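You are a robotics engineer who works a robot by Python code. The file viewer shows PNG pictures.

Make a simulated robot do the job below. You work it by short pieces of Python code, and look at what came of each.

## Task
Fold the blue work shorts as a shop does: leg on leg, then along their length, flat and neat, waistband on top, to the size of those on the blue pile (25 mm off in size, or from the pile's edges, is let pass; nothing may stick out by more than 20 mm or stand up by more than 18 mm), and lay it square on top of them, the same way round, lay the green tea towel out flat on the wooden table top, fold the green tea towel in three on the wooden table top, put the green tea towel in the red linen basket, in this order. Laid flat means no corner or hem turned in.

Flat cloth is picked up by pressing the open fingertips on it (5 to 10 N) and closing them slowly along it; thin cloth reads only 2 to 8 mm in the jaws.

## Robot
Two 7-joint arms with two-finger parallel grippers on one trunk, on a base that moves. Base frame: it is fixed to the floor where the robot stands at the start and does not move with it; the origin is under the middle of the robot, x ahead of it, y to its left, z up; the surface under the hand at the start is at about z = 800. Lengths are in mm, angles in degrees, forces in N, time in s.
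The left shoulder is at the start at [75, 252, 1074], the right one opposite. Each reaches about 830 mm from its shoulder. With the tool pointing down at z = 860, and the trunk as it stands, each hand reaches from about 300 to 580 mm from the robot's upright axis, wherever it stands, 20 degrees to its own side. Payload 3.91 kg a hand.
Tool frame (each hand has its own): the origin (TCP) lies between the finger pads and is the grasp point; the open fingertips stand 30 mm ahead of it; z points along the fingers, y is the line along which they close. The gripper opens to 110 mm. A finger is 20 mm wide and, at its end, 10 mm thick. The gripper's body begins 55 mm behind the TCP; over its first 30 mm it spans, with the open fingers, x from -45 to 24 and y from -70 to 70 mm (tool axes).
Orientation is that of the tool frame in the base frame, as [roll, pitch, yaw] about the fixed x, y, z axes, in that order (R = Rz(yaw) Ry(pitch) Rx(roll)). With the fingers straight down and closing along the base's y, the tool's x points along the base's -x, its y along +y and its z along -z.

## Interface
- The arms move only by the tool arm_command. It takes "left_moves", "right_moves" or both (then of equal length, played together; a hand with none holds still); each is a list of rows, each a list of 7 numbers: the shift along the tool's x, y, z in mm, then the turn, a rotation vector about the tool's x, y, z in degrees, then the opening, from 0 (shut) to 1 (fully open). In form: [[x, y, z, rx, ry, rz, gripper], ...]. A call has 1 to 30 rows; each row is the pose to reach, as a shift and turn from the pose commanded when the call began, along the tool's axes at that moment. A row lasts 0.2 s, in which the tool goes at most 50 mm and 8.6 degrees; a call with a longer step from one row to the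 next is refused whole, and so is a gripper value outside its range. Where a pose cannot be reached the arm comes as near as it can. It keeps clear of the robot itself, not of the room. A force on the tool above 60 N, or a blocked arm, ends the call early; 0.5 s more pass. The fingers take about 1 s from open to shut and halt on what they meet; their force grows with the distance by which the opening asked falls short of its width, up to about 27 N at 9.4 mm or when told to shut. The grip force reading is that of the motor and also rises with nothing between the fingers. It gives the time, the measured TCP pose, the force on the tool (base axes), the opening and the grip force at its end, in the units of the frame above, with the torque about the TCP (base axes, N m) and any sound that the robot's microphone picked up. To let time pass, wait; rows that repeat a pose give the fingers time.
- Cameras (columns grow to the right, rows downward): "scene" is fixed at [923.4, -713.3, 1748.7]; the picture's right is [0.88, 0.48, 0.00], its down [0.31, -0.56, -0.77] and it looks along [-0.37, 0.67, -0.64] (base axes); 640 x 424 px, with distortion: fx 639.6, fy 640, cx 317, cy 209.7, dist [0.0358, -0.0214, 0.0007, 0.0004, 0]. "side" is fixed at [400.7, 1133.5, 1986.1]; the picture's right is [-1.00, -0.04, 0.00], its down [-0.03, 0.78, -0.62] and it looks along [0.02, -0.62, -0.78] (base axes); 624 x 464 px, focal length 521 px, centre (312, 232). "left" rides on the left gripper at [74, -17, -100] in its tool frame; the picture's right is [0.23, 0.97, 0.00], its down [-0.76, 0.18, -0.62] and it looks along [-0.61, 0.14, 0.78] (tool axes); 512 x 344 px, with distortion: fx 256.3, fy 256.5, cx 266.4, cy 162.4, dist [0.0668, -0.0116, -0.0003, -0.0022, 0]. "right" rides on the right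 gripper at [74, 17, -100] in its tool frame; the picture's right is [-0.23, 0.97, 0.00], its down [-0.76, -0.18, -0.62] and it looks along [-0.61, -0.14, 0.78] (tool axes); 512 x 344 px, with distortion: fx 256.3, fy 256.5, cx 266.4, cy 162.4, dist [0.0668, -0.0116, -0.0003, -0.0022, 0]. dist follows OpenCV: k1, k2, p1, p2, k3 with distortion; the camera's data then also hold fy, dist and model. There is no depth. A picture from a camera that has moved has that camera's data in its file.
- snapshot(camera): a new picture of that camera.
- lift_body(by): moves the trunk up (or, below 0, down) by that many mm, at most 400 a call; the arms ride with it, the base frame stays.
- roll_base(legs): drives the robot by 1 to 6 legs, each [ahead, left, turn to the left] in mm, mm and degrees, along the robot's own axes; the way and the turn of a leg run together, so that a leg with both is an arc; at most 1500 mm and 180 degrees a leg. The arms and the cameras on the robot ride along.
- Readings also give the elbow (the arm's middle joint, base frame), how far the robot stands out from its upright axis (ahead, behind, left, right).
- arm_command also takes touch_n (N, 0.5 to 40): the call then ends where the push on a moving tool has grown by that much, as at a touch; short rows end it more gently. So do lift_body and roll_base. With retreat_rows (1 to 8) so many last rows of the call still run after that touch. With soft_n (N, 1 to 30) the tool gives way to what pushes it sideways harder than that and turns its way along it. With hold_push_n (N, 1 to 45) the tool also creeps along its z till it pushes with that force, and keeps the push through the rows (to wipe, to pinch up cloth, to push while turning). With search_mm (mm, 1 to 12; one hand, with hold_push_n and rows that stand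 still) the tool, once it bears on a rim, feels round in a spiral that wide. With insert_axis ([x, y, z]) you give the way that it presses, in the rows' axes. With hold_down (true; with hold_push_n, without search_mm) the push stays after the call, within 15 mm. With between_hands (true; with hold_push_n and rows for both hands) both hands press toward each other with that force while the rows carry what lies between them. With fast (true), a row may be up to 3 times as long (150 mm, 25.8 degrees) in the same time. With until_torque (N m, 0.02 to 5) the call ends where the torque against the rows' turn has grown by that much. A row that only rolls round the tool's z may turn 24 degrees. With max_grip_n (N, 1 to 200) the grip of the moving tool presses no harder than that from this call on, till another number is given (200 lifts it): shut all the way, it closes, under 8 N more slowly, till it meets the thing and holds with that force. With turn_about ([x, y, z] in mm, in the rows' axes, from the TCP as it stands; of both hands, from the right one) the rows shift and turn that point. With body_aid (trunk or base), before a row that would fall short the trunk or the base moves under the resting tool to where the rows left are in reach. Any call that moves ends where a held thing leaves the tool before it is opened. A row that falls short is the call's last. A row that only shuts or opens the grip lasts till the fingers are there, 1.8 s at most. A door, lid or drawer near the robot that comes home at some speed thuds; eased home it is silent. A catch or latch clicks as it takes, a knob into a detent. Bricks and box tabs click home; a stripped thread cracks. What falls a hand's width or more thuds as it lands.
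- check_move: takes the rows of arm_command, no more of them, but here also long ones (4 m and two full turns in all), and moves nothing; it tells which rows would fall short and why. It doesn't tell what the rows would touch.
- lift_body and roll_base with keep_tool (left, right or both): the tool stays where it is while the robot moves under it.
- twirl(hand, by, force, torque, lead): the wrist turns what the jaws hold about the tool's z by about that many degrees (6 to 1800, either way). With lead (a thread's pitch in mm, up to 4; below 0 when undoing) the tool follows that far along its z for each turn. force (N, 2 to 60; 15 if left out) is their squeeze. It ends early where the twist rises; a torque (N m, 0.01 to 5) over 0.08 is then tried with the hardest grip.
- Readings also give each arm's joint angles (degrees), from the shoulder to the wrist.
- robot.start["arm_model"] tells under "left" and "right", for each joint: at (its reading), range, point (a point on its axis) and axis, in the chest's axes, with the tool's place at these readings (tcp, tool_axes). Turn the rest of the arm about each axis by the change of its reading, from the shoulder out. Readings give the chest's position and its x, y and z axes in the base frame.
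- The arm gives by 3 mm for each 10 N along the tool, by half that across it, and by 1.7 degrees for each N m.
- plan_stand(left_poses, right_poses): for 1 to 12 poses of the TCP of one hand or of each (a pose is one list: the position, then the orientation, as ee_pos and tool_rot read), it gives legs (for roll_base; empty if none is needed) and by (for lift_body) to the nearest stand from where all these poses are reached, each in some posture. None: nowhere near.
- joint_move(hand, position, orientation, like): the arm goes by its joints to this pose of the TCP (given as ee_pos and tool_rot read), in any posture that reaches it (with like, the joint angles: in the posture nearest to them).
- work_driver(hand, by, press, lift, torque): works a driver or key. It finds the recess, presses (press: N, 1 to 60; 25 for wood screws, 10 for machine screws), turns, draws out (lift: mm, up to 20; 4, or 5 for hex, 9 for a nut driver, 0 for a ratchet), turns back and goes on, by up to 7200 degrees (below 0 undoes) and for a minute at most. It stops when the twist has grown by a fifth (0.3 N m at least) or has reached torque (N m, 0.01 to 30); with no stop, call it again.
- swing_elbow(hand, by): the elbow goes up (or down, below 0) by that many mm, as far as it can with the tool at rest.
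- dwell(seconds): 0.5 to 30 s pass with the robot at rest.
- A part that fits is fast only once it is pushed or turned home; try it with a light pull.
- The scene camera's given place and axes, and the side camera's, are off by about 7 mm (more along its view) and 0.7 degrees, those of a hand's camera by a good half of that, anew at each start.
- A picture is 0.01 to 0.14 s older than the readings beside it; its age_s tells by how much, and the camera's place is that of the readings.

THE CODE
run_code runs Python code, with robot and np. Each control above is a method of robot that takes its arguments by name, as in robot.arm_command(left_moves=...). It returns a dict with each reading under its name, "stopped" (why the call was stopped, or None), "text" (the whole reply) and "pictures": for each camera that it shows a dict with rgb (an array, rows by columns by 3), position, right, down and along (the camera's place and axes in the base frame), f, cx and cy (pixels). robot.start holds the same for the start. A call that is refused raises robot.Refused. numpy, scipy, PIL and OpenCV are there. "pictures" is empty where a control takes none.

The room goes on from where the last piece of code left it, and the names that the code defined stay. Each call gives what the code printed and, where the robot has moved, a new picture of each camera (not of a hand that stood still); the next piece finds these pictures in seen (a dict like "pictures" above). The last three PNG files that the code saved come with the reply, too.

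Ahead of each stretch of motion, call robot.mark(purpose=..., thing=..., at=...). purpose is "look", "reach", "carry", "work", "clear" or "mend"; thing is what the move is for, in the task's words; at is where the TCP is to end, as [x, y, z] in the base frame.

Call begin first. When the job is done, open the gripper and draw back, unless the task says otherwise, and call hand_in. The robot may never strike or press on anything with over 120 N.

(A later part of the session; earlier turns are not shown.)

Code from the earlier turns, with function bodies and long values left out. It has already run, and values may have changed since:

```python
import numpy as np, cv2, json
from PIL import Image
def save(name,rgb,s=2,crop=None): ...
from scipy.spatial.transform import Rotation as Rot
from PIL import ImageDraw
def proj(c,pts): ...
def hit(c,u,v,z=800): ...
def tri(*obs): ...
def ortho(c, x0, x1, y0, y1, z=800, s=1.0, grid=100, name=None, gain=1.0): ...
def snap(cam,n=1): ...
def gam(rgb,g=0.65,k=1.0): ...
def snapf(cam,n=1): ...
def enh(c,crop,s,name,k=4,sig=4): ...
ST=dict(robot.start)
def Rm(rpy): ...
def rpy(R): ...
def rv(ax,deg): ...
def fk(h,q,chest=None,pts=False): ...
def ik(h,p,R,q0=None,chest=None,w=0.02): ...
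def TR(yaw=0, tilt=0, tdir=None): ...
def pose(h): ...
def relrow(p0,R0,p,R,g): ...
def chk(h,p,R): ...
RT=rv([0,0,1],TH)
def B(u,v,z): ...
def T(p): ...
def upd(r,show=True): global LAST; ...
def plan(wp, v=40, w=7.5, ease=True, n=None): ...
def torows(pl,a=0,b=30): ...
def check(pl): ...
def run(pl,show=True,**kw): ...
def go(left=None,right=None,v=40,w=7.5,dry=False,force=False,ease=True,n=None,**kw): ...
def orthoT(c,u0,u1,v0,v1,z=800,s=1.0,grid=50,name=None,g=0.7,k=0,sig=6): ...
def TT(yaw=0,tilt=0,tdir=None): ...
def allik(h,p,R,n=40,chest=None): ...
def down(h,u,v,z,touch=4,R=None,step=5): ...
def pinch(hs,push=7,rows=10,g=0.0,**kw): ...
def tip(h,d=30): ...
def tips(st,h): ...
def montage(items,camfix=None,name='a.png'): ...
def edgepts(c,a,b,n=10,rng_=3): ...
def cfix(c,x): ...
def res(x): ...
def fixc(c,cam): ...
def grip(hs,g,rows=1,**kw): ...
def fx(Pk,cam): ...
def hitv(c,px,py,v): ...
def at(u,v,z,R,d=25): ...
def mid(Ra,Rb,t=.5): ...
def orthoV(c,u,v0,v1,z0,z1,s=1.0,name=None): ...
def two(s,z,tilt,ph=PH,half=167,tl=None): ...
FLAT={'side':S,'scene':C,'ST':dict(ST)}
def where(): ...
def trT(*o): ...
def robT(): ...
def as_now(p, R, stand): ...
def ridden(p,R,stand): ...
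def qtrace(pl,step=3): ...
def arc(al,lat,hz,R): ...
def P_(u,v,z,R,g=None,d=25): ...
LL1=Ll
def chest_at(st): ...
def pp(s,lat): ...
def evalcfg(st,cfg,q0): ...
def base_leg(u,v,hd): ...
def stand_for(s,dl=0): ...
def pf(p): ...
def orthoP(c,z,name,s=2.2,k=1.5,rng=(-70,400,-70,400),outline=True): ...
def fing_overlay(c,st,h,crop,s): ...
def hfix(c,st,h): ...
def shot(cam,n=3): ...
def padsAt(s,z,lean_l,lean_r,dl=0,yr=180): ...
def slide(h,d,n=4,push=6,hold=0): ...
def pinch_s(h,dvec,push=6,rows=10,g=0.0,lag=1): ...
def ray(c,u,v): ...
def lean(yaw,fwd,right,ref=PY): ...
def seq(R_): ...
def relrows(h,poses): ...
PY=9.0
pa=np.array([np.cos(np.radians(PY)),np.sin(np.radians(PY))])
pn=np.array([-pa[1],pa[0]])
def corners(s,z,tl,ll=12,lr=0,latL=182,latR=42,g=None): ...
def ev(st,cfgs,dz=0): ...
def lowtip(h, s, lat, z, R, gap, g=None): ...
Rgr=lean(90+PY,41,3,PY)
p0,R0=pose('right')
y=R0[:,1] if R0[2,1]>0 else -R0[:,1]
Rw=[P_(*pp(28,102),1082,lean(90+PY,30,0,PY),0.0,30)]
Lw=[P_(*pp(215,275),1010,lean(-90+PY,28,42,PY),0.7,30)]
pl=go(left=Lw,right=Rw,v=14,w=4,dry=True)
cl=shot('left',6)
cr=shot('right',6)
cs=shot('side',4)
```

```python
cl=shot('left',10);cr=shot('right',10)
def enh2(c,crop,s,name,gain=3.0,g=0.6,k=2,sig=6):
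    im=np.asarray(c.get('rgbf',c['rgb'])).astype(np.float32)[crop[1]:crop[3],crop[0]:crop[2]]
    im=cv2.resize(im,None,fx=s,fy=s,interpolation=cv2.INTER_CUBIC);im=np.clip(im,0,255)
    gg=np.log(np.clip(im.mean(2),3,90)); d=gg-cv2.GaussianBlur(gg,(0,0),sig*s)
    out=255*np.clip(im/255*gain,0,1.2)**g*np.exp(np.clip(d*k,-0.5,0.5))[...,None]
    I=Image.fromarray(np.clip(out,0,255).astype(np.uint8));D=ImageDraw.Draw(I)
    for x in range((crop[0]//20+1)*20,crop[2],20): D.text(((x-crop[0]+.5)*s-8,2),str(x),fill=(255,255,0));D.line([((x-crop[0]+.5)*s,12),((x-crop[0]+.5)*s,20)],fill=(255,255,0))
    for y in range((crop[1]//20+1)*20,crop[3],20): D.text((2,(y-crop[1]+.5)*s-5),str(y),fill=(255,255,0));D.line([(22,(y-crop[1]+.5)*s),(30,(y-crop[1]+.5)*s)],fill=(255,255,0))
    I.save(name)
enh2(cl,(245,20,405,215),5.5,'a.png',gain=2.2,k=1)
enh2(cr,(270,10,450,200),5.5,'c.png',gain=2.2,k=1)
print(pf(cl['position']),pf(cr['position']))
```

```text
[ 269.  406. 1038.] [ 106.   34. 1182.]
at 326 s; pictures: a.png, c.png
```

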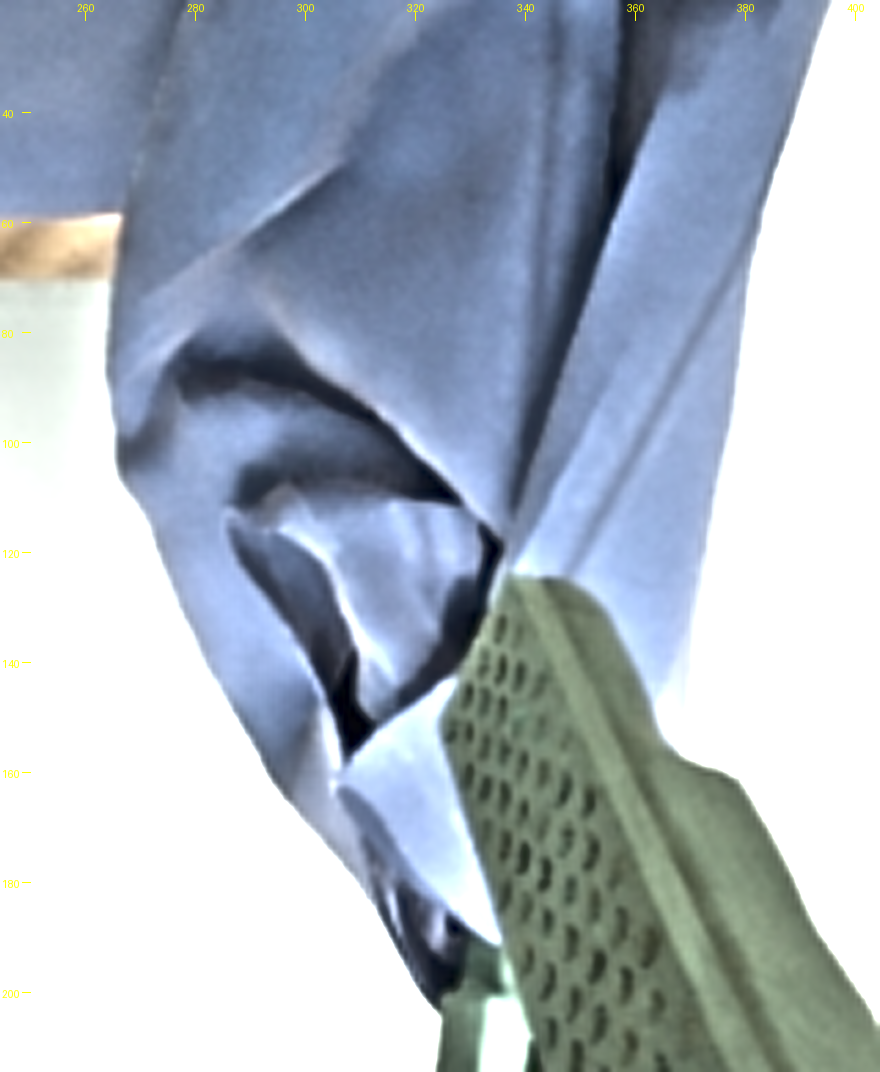

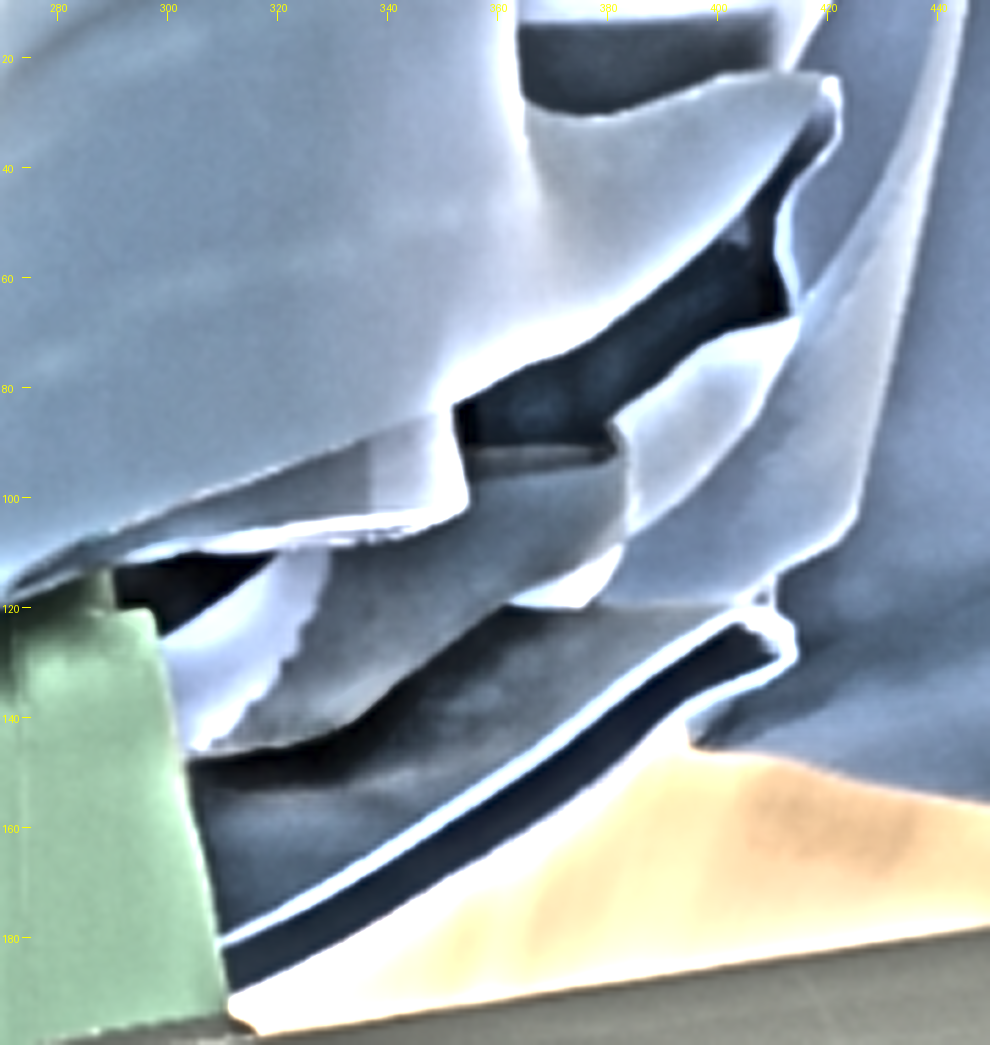

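```python
RP={'S1':(412,126),'a381_88':(381,88),'b413_67':(413,67),'BC':(421,27),'FC':(354,101),'c375_119':(375,119),'d384_107':(384,107),'e425_103':(425,103)}
LP={'S1':(306,162),'p287_113':(287,113),'q305_122':(305,122),'r312_149':(312,149),'t296_108':(296,108),'u332_113':(332,113),'v266_103':(266,103),'w336_117':(336,117),'x278_90':(278,90),'y303_150':(303,150)}
for a in RP:
    out=[]
    for b in LP:
        p,e=tri((cr,*RP[a]),(cl,*LP[b]))
        if e[0]<4: out.append((b,pf(p).astype(int).tolist(),e[0]))
    print(a,out)
print(pf(tip('right')))
```

```text
S1 [('r312_149', [99, 137, 1022], 3.2)]
a381_88 []
b413_67 [('S1', [93, 96, 1034], 0.5), ('q305_122', [89, 117, 983], 0.0), ('y303_150', [93, 102, 1018], 1.4)]
BC [('t296_108', [87, 100, 958], 1.1), ('y303_150', [89, 85, 1016], 3.9)]
FC [('w336_117', [53, 138, 990], 2.3)]
c375_119 [('u332_113', [70, 155, 988], 3.0), ('w336_117', [68, 154, 992], 0.2)]
d384_107 [('u332_113', [71, 149, 985], 2.1)]
e425_103 [('S1', [102, 115, 1035], 0.9), ('q305_122', [101, 140, 988], 1.8), ('r312_149', [98, 126, 1020], 2.7), ('y303_150', [103, 122, 1019], 2.9)]
[  28.  102. 1081.]
at 326 s; pictures: none, as the robot has not moved
```

```python
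print(tri((cr,412,126),(cl,306,162)),pf(tri((cr,412,126),(cl,306,162))[0]))
cs=shot('side',8)
print(pf(tri((cr,412,126),(cs,160+392/7,125/7))[0]),tri((cr,412,126),(cs,160+392/7,125/7))[1])
print(pf(tri((cl,306,162),(cs,160+392/7,125/7))[0]),tri((cl,306,162),(cs,160+392/7,125/7))[1])
p,R=pose('right')
for nm,q in [('tipL',[-10,0,30]),('tipR',[10,0,30]),('stepL',[-10,0,10]),('outer tip',[-10,12,30])]:
    print(nm,proj(cl,p+R@np.array(q)).round(0),proj(cs,p+R@np.array(q)).round(1))
# epipolar lines of the right camera's points in the left picture
I=Image.open('a.png');D=ImageDraw.Draw(I)
for k,(a,col) in enumerate([('S1','red'),('a381_88','yellow'),('b413_67','cyan'),('BC','lime'),('FC','magenta'),('c375_119','orange')]):
    o,d=ray(cr,*RP[a]);pts=proj(cl,np.array([o+d*t for t in np.arange(140,270,10)]))
    xy=[((x-245+.5)*5.5,(y-20+.5)*5.5) for x,y in pts];D.line(xy,fill=col)
    for t,q in zip(np.arange(140,270,10),xy):
        if t%20==0: D.text(q,str(t),fill=col)
I.save('b.png')
```

```text
(array([ 797.73530498, -569.89922531, 1036.52521689]), [6.2, 6.2]) [ 102.  125. 1037.]
[  98.  130. 1036.] [1.4, 1.4]
[ 102.  118. 1032.] [2.6, 2.6]
tipL [[360. 182.]] [[192.1   5.8]]
tipR [[351. 183.]] [[191.2   3. ]]
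stepL [[358. 196.]] [[194.2   0.4]]
outer tip [[353. 180.]] [[195.5   7.1]]
at 326 s; pictures: b.png
```

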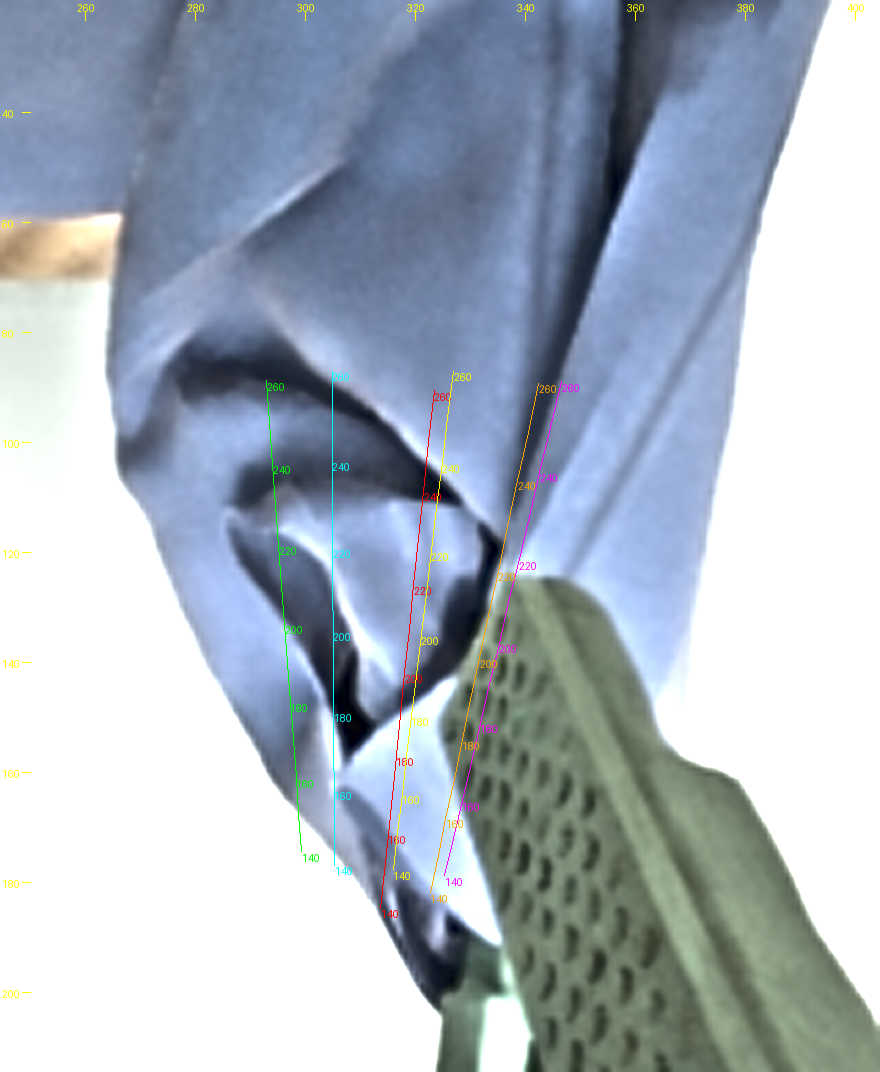

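```python
S1p,_=tri((cr,412,126),(cs,160+392/7,125/7))
print(proj(cl,S1p))
def aim(c,p,px):
    o,d=ray(c,*px);t=(p-o)/np.linalg.norm(p-o);ax=np.cross(d,t);R=Rot.from_rotvec(ax/np.linalg.norm(ax)*np.arcsin(np.linalg.norm(ax))).as_matrix()
    c=dict(c)
    for k in('right','down','along'): c[k]=R@np.asarray(c[k])
    return c
cl2=aim(cl,S1p,(306,162))
for a,b in [((412,126),(306,162)),((381,88),(312,149)),((381,88),(310,138)),((398,71),(305,123)),((413,67),(295,115)),((421,27),(287,113)),((384,107),(318,145)),((375,119),(323,135)),((425,103),(296,80)),((380,66),(303,148)),((354,101),(320,170))]:
    p,e=tri((cr,*a),(cl2,*b));print(a,b,pf(p),e)
o,d=ray(cs,160+330/7,187/7);p,e=tri((cs,160+330/7,187/7),(cl2,337,122));print('outer band bottom',pf(p),e)
for z in (1000,1010,1020): print(z,[pf(hit(cr,*a,z))[:2].tolist() for a in [(381,88),(398,71),(384,107),(375,119),(380,66),(400,50)]])
```

```text
[[315.24606471 161.13597468]]
(412, 126) (306, 162) [  97.  129. 1037.] [0.5, 0.5]
(381, 88) (312, 149) [  75.  114. 1021.] [1.2, 1.2]
(381, 88) (310, 138) [  75.  120. 1008.] [1.0, 1.0]
(398, 71) (305, 123) [ 79. 120. 986.] [1.8, 1.8]
(413, 67) (295, 115) [ 88. 121. 974.] [0.5, 0.5]
(421, 27) (287, 113) [ 87.  99. 963.] [0.9, 0.9]
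(384, 107) (318, 145) [  77.  130. 1019.] [2.3, 2.3]
(375, 119) (323, 135) [  72.  143. 1010.] [0.2, 0.2]
(425, 103) (296, 80) [100. 164. 945.] [2.1, 2.1]
(380, 66) (303, 148) [  76.  100. 1017.] [2.1, 2.1]
(354, 101) (320, 170) [  68.  107. 1052.] [1.2, 1.2]
outer band bottom [  59.  150. 1009.] [11.1, 11.1]
1000 [[72.0, 124.0], [82.0, 112.0], [75.0, 139.0], [69.0, 149.0], [71.0, 109.0], [82.0, 99.0]]
1010 [[74.0, 119.0], [83.0, 108.0], [77.0, 133.0], [72.0, 143.0], [73.0, 105.0], [83.0, 96.0]]
1020 [[76.0, 114.0], [85.0, 104.0], [79.0, 127.0], [74.0, 137.0], [75.0, 100.0], [85.0, 92.0]]
at 326 s; pictures: none, as the robot has not moved
```

```python
orthoT(FLAT['side'],120,760,-680,60,z=806,s=1.3,name='a.png',k=1.5)
orthoT(FLAT['scene'],120,760,-680,60,z=806,s=1.3,name='b.png',k=1.5)
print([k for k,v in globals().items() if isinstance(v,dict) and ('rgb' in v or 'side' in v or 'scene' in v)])
orthoT(LL1,200,700,-400,100,z=808,s=1.8,name='c.png',k=1.5)
```

```text
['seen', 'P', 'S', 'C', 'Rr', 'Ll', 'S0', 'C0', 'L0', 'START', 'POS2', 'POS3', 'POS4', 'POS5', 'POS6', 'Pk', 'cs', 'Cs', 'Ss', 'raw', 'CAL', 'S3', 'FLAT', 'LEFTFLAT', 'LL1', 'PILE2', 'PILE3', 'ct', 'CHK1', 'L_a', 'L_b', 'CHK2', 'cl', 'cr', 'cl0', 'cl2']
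at 326 s; pictures: a.png, b.png, c.png
```

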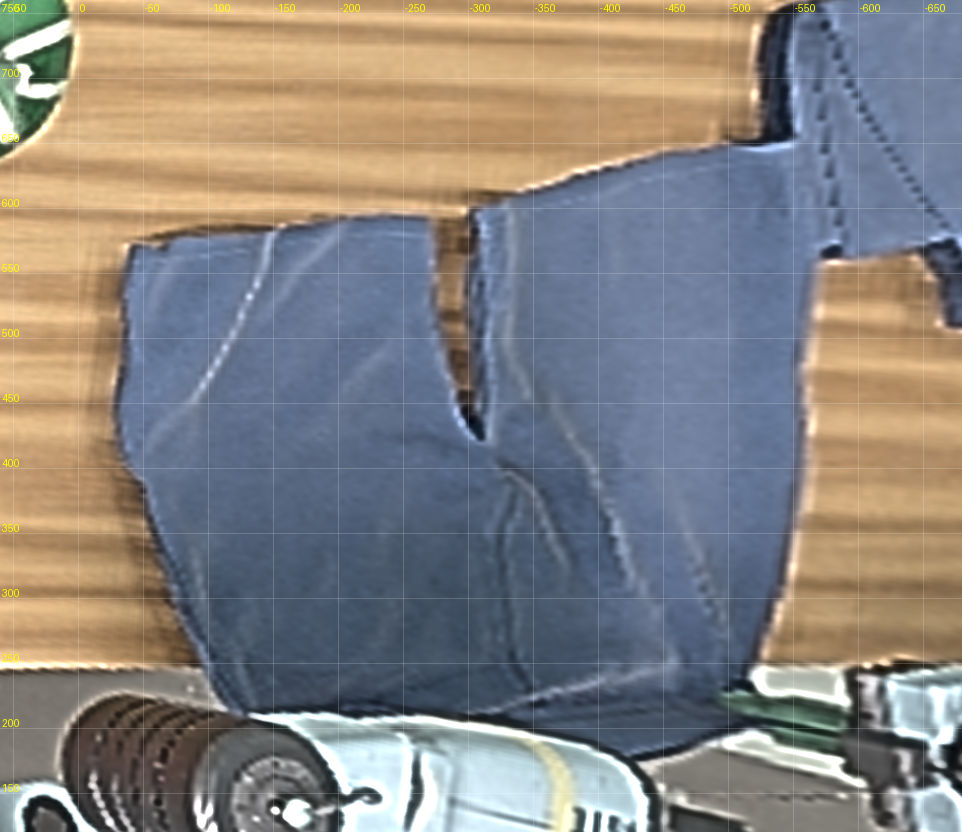

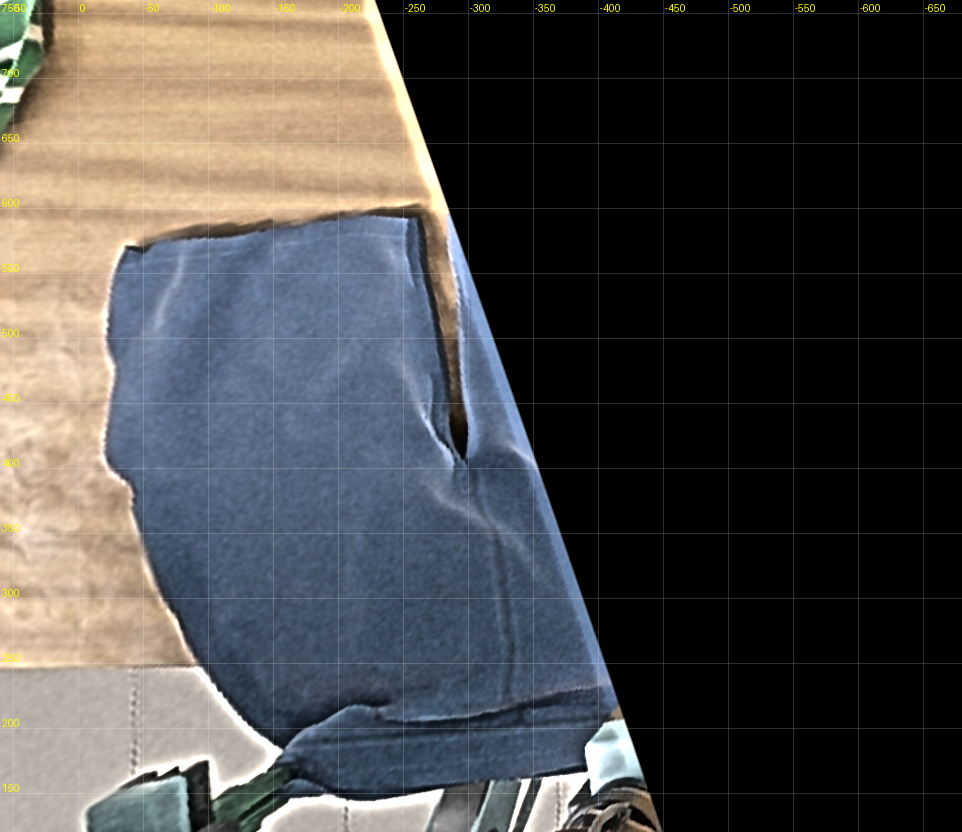

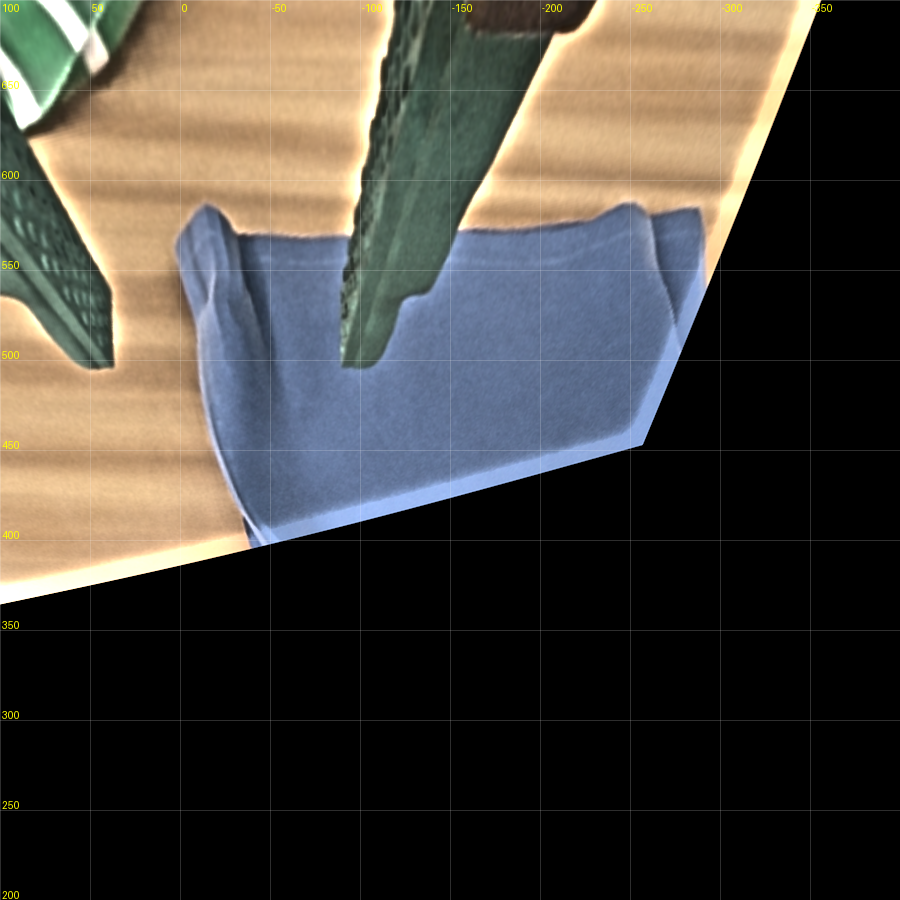

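```python
def Pv(ds,dl,dz): return B(*(-pa*ds+pn*dl),dz)
def frame(z,y):
    z=np.asarray(z,float)/np.linalg.norm(z);y=np.asarray(y,float);y=y-z*(y@z);y/=np.linalg.norm(y);return np.c_[np.cross(y,z),y,z]
for hd,tl in [(25,70),(32,65),(38,62),(30,78),(45,60)]:
    zf=Pv(-np.cos(np.radians(hd))*np.sin(np.radians(tl)),-np.sin(np.radians(hd))*np.sin(np.radians(tl)),-np.cos(np.radians(tl)))
    Rg=frame(zf,Pv(0.08,0.88,0.42))
    tp=B(*pp(78,130),1041)
    w=[(tp-Rg[:,2]*(30+90),Rg,0.4),(tp-Rg[:,2]*30,Rg,0.3)]
    pl=plan({'left':w},25);q=np.array(ST['left_joint angles'])
    for p,R,g in pl['left']: q,e,a=ik('left',p,R,q)
    print(hd,tl,q.round(0),round(e,1),check(pl)[:130])
```

```text
25 70 [126.   1. -89.  82.  24. -91.  71.] 0.0 every row is in reach
32 65 [125.   5. -84.  85.  28. -86.  69.] 0.0 every row is in reach
38 62 [123.   8. -81.  87.  32. -82.  67.] 0.0 every row is in reach
30 78 [125.   5. -92.  88.  15. -87.  69.] 0.0 every row is in reach
45 60 [121.  11. -77.  88.  35. -77.  64.] 0.0 every row is in reach
at 326 s; pictures: scene, side
```

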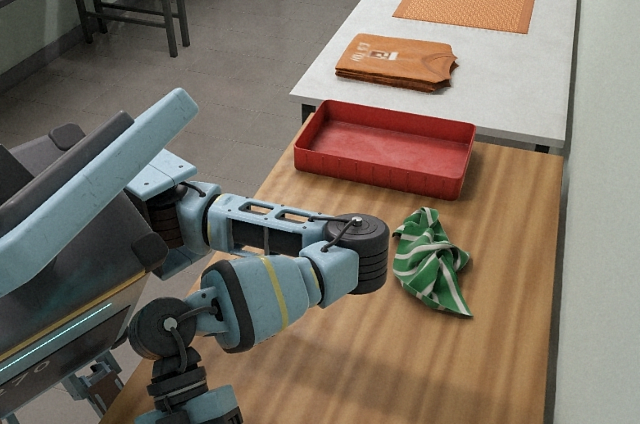

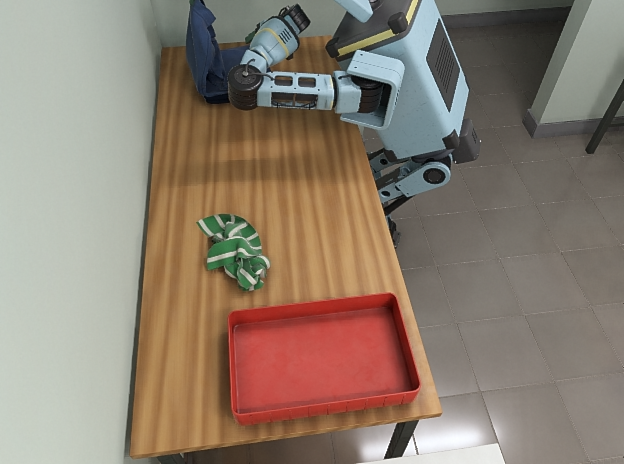

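```python
hd,tl=22,64
zf=Pv(-np.cos(np.radians(hd))*np.sin(np.radians(tl)),-np.sin(np.radians(hd))*np.sin(np.radians(tl)),-np.cos(np.radians(tl)))
Rg=frame(zf,Pv(0.08,0.88,0.42))
tp=B(*pp(78,130),1040)
w=[(tp-Rg[:,2]*(30+95),Rg,0.4),(tp-Rg[:,2]*(30+38),Rg,0.32)]
print(check(plan({'left':w+[(tp-Rg[:,2]*30,Rg,0.3)]},25)))
robot.mark(purpose='reach',thing='blue work shorts',at=[float(x) for x in tp-Rg[:,2]*30])
go(left=w,v=25,w=6)
cl=shot('left',6);cr=shot('right',6)
enh2(cl,(170,0,370,220),4.6,'a.png',gain=2.2,k=1)
enh2(cr,(270,10,512,200),4.2,'c.png',gain=2.2,k=1)
```

```text
every row is in reach
t=329.0 stop=None
  l uvz=[ 653.8 -674.1 1070.8] rot=[153.0, 60.7, 146.3] F=[0.5, 1.0, -2.0] gap=35.6 gf=0.1 q=[128, -1, -85, 84, 32, -99, 74]
  r uvz=[ 752.7 -710.4 1107.4] rot=[-150.0, 0.1, -71.2] F=[-0.4, 0.1, -1.0] gap=5.3 gf=27.1 q=[134, 0, -69, 32, 80, -82, -92]
   left joints allow a turn about the tool's z of: [190.0, -120.0]
at 329 s; pictures: scene, left, side, a.png, c.png
```

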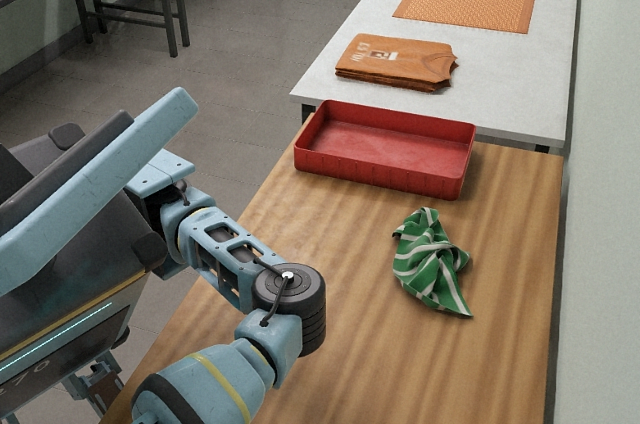

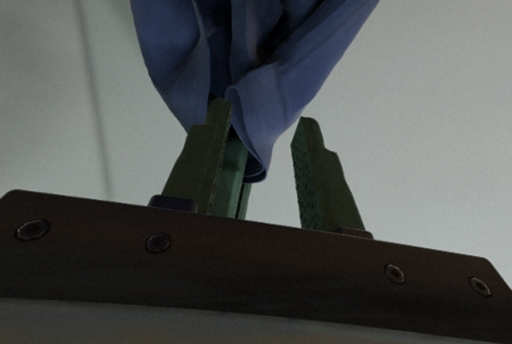

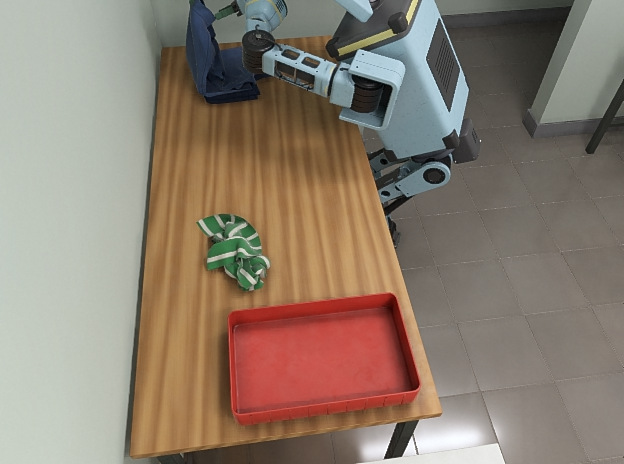

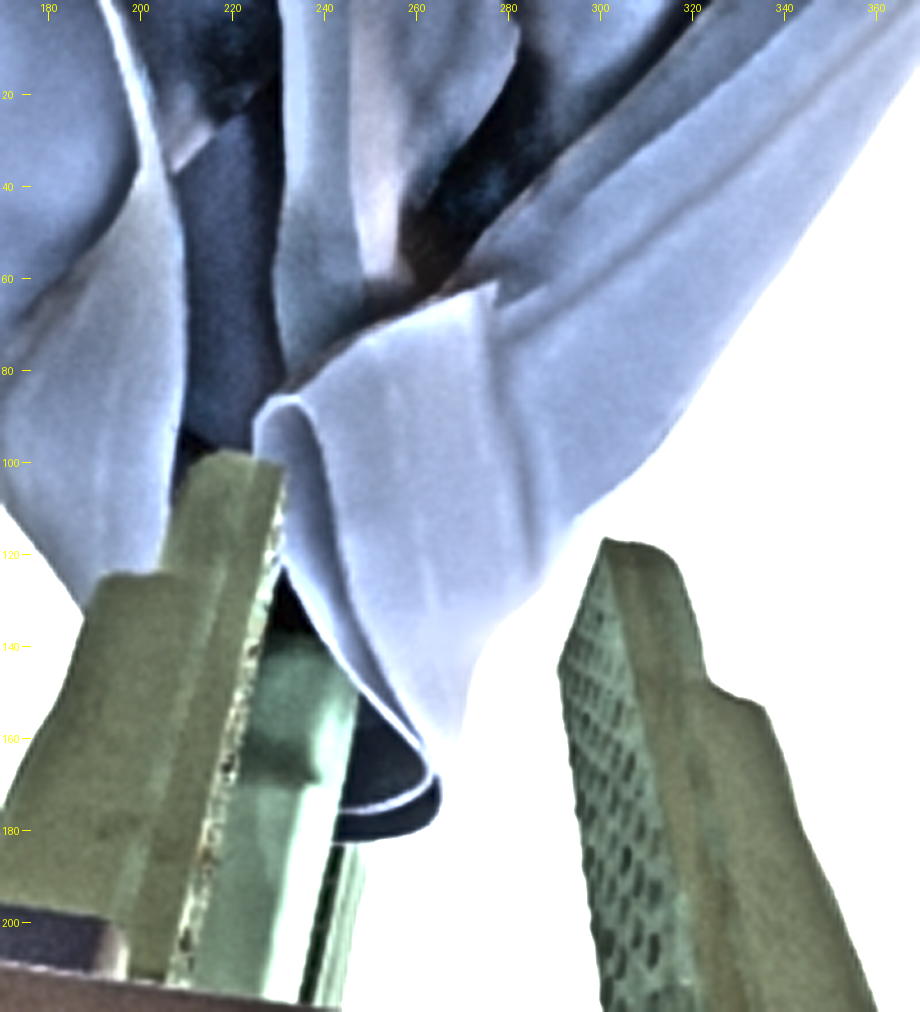

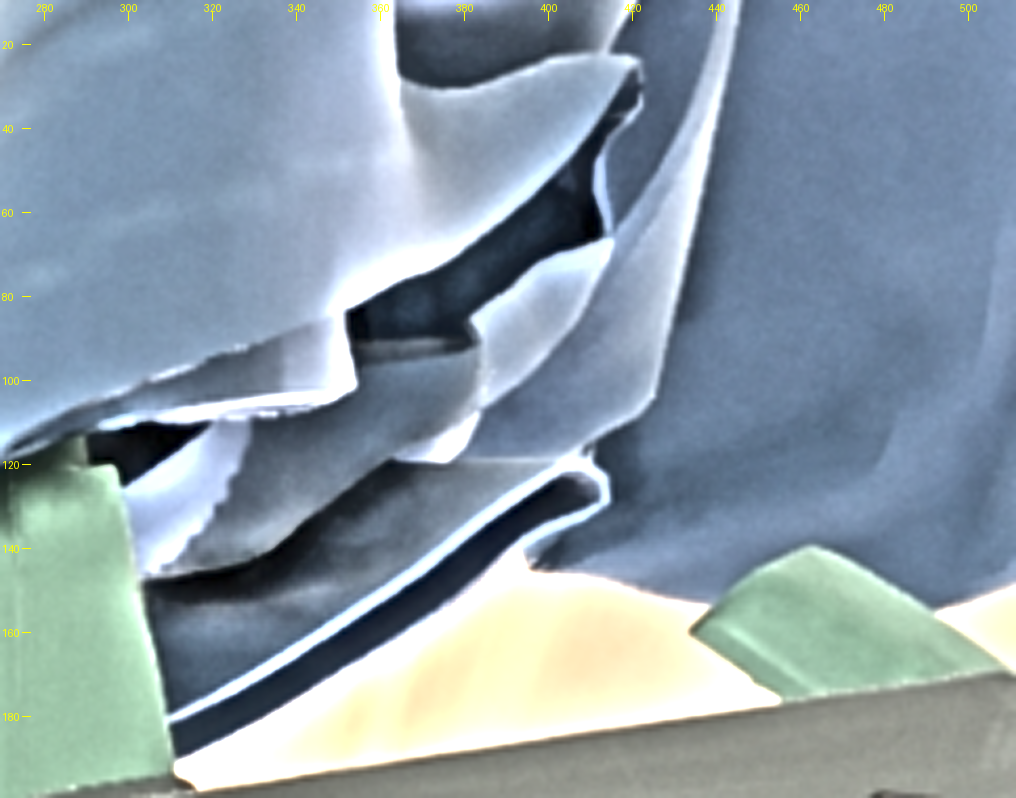

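```python
p,R=pose('left')
def tl_(q): return (R.T@(q-p)).round(0)
for nm,a,b in [('S1',(411,125),(232,86)),('band',(395,143),(277,62))]:
    q,e=tri((cr,*a),(cl,*b));print(nm,tl_(q),e,pf(q))
q,e=tri((cs,160+392/7,125/7),(cl,232,86));print(tl_(q),e)
g=ST['left_finger_gap']/2
for q in [(-10,-g,30),(10,-g,30),(-10,-g-10,30),(10,-g-10,30),(10,g,30),(-10,g,30)]:
    print(q,proj(cr,p+R@np.array(q)).round(0),proj(cl,p+R@np.array(q)).round(0))
for px in [(232,86),(277,62),(243,130),(262,165),(230,60),(248,60),(209,70)]:
    o,d=ray(cl,*px);print(px,[tl_(o+d*t).tolist() for t in (150,165,180,195)])
```

```text
S1 [  7. -16.  55.] [4.7, 4.7] [  98.  123. 1038.]
band [25.  6. 60.] [3.7, 3.7] [  89.  148. 1025.]
[ 10. -20.  55.] [1.9, 1.9]
(-10, -17.8, 30) [[451. 148.]] [[227. 134.]]
(10, -17.8, 30) [[465. 141.]] [[232. 102.]]
(-10, -27.8, 30) [[469. 131.]] [[210. 131.]]
(10, -27.8, 30) [[482. 126.]] [[213.  98.]]
(10, 17.8, 30) [[417. 187.]] [[298. 116.]]
(-10, 17.8, 30) [[401. 197.]] [[287. 146.]]
(232, 86) [[13.0, -20.0, 43.0], [7.0, -20.0, 57.0], [1.0, -21.0, 71.0], [-5.0, -22.0, 85.0]]
(277, 62) [[29.0, 2.0, 49.0], [25.0, 3.0, 63.0], [21.0, 5.0, 77.0], [17.0, 6.0, 91.0]]
(243, 130) [[-7.0, -10.0, 33.0], [-15.0, -9.0, 46.0], [-23.0, -9.0, 59.0], [-31.0, -8.0, 71.0]]
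(262, 165) [[-21.0, 5.0, 22.0], [-30.0, 7.0, 33.0], [-40.0, 9.0, 45.0], [-49.0, 11.0, 57.0]]
(230, 60) [[25.0, -23.0, 48.0], [20.0, -24.0, 62.0], [16.0, -25.0, 76.0], [11.0, -26.0, 90.0]]
(248, 60) [[27.0, -14.0, 49.0], [22.0, -14.0, 63.0], [18.0, -14.0, 77.0], [13.0, -14.0, 92.0]]
(209, 70) [[18.0, -33.0, 44.0], [13.0, -35.0, 58.0], [8.0, -37.0, 72.0], [2.0, -39.0, 86.0]]
at 329 s; pictures: none, as the robot has not moved
```

```python
w=[(p+R@np.array([-4,-13,14.]),R,0.32),(p+R@np.array([-5,-11,43.]),R,0.3)]
robot.mark(purpose='reach',thing='blue work shorts',at=[float(x) for x in w[-1][0]])
go(left=w,v=10)
go(left=[(pose('left')[0]+R@np.array([0,3,0.]),None,0.0)],n=5,ease=False)
cl=shot('left',6);cr=shot('right',6)
enh2(cl,(170,0,370,220),4.6,'a.png',gain=2.2,k=1)
enh2(cr,(270,10,512,200),4.2,'c.png',gain=2.2,k=1)
```

```text
t=330.8 stop=None
  l uvz=[ 688.5 -694.4 1053.3] rot=[152.9, 60.6, 146.1] F=[0.7, 1.2, -2.1] gap=32.5 gf=0.1 q=[126, -3, -86, 74, 29, -91, 71]
  r uvz=[ 752.7 -710.4 1107.5] rot=[-150.0, 0.1, -71.2] F=[-0.1, 0.0, -1.1] gap=5.3 gf=26.9 q=[134, 0, -69, 32, 80, -82, -92]
   left joints allow a turn about the tool's z of: [240.0, -130.0]
t=338.0 stop=None
  l uvz=[ 690.1 -692.2 1054.1] rot=[153.4, 61.0, 146.6] F=[0.6, 1.1, -2.4] gap=2.8 gf=26.8 q=[127, -2, -87, 74, 30, -91, 72]
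  r uvz=[ 752.8 -710.7 1108.2] rot=[-150.0, 0.0, -71.2] F=[0.2, 0.3, -1.4] gap=5.3 gf=27.0 q=[135, 0, -69, 32, 80, -82, -92]
   left joints allow a turn about the tool's z of: [250.0, -130.0]
at 338 s; pictures: scene, left, side, a.png, c.png
```

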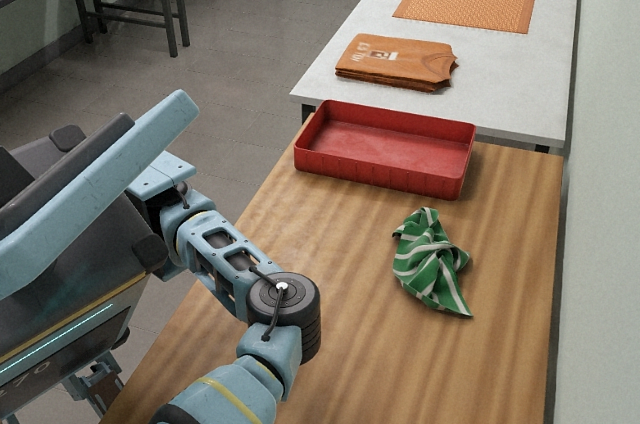

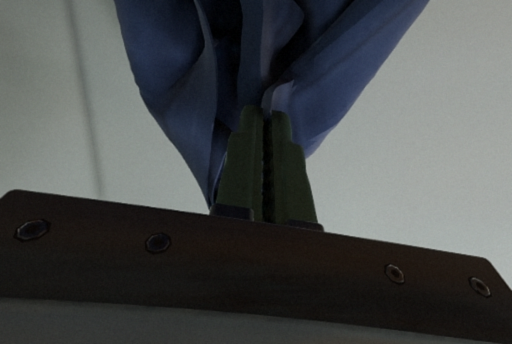

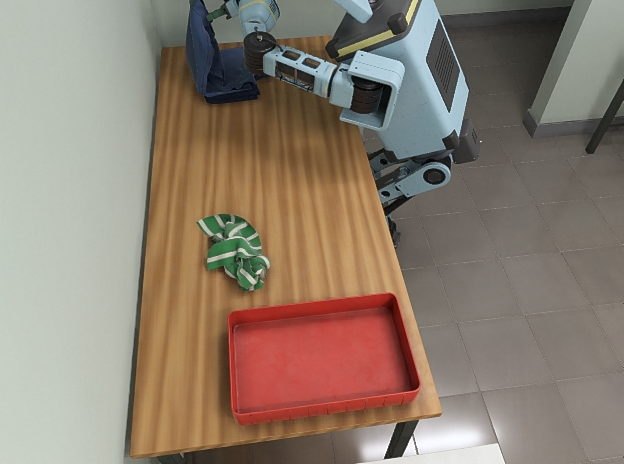

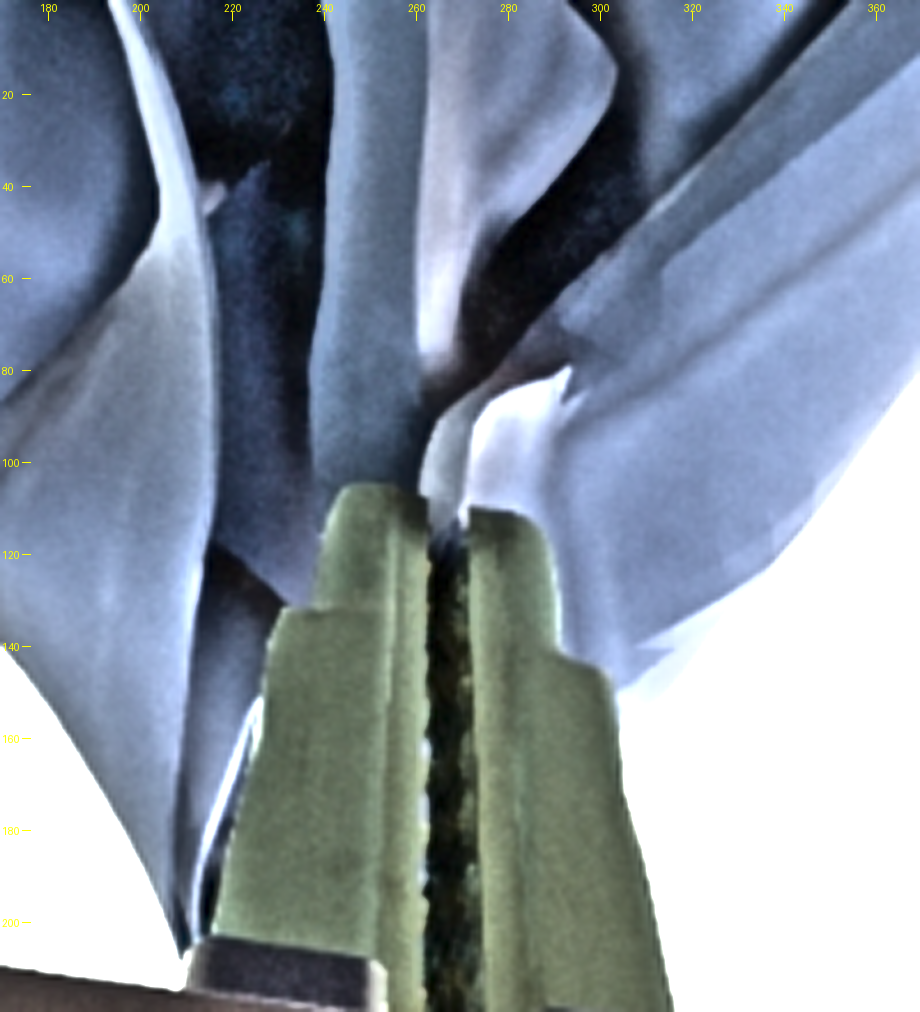

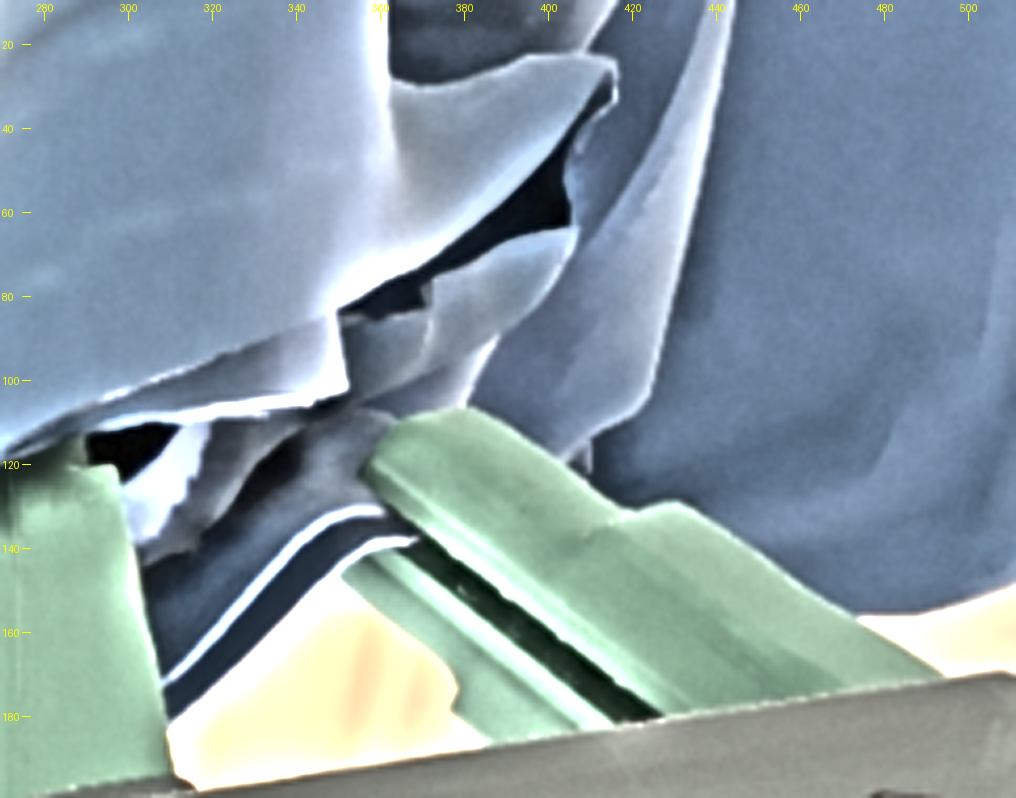

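```python
p,R=pose('left')
R5=rv(B(*pa,0),-25)@R
w=[(B(*pp(62,192),1075)-R5[:,2]*30,R5,0.0)]
print(pf(tip('left')),np.linalg.norm(B(*pp(62,192),1075)-tip('right')),R5[:,2]@RT if False else T(R5[:,2]).round(2),T(R5[:,1]).round(2))
robot.mark(purpose='mend',thing='blue work shorts',at=[float(x) for x in w[-1][0]])
r=go(left=w,v=10,w=4,touch_n=3)
print(pf(tip('left')),np.linalg.norm(tip('left')-tip('right')))
cl=shot('left',4);cr=shot('right',4)
enh2(cl,(100,0,420,220),3,'a.png',gain=2.2,k=1)
enh2(cr,(200,10,512,220),3.2,'c.png',gain=2.2,k=1)
```

```text
[  77.  119. 1041.] 97.42880742942418 [ 0.9  -0.36 -0.25] [ 0.32  0.93 -0.17]
t=342.0 stop=stopped in row 8 (left hand): the force on the tool changed by as much as was asked; the commanded pose now lies on the row's line, as far along as the tool got
  l uvz=[ 692.9 -631.5 1076.2] rot=[-166.0, 72.2, -175.9] F=[1.5, -0.6, -2.1] gap=3.1 gf=27.4 q=[124, 12, -84, 96, 20, -91, 88]
  r uvz=[ 752.7 -708.4 1107.5] rot=[-150.0, 0.1, -71.1] F=[-1.9, 1.9, -1.2] gap=5.3 gf=27.2 q=[134, 0, -69, 32, 80, -82, -91]
   left joints allow a turn about the tool's z of: [230.0, -140.0] | stopped in row 8 (left hand): the force on the tool changed by as much as was asked; the commanded pose now lies on the row's line, as far along as the tool got
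[  64.  175. 1067.] 81.55970671911703
at 342 s; pictures: scene, left, side, a.png, c.png
```

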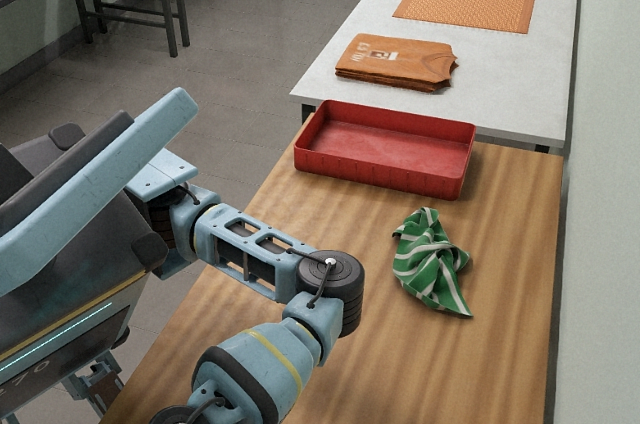

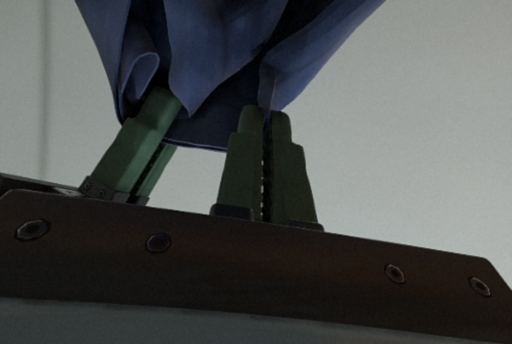

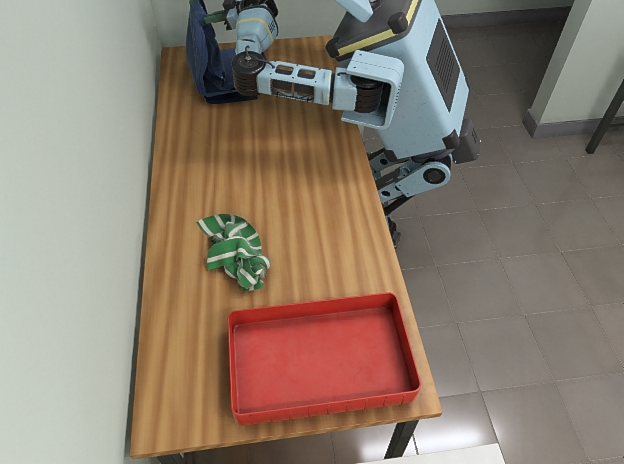

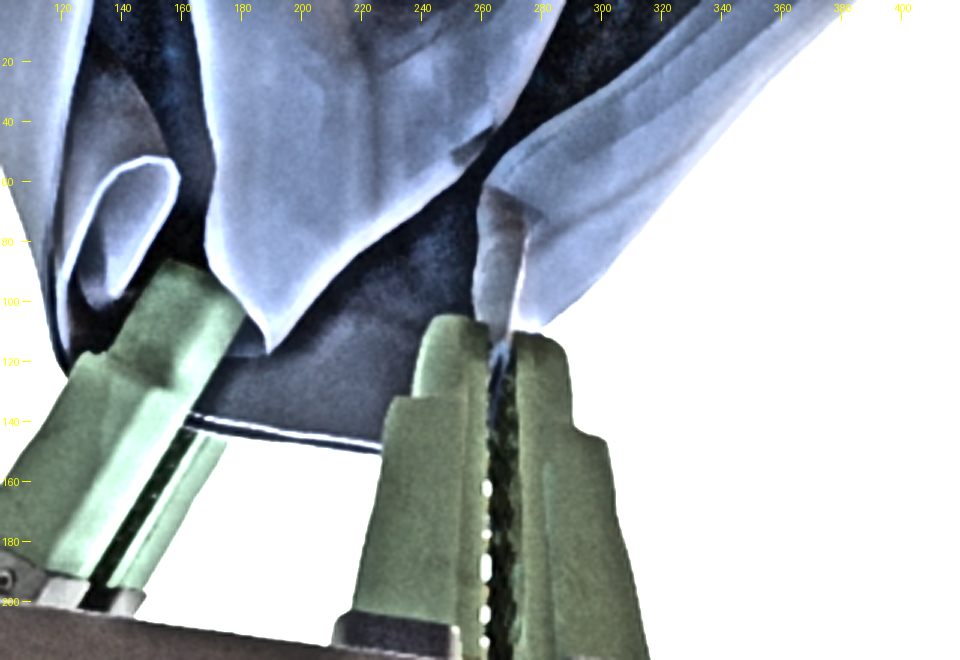

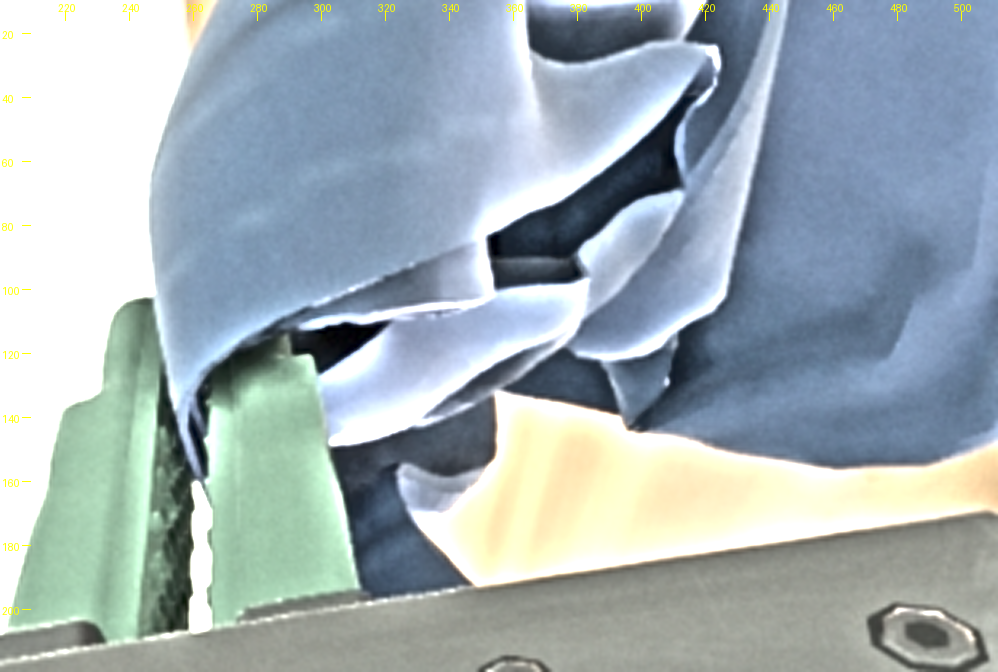

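```python
where()
for c in ['scene','side','left','right']:
    s=robot.snapshot(camera=c)
    seen[c]=s['pictures'][c] if 'pictures' in s and c in s['pictures'] else seen.get(c)
from PIL import Image
Image.fromarray(seen['scene']['rgb']).resize((1280,848),Image.LANCZOS).save('a_scene.png')
Image.fromarray(seen['side']['rgb']).resize((1248,928),Image.LANCZOS).save('a_side.png')
Image.fromarray(np.hstack([seen['left']['rgb'],seen['right']['rgb']])).save('a_hands.png')
```

```text
robot uv [ 102. -369.] hd -25.2 chest [ 158. -387. 1088.] elbows [ 597. -272. 1095.] [ 370. -733. 1162.] [-341.0, 173.0]
at 342 s; pictures: a_scene.png, a_side.png, a_hands.png
```

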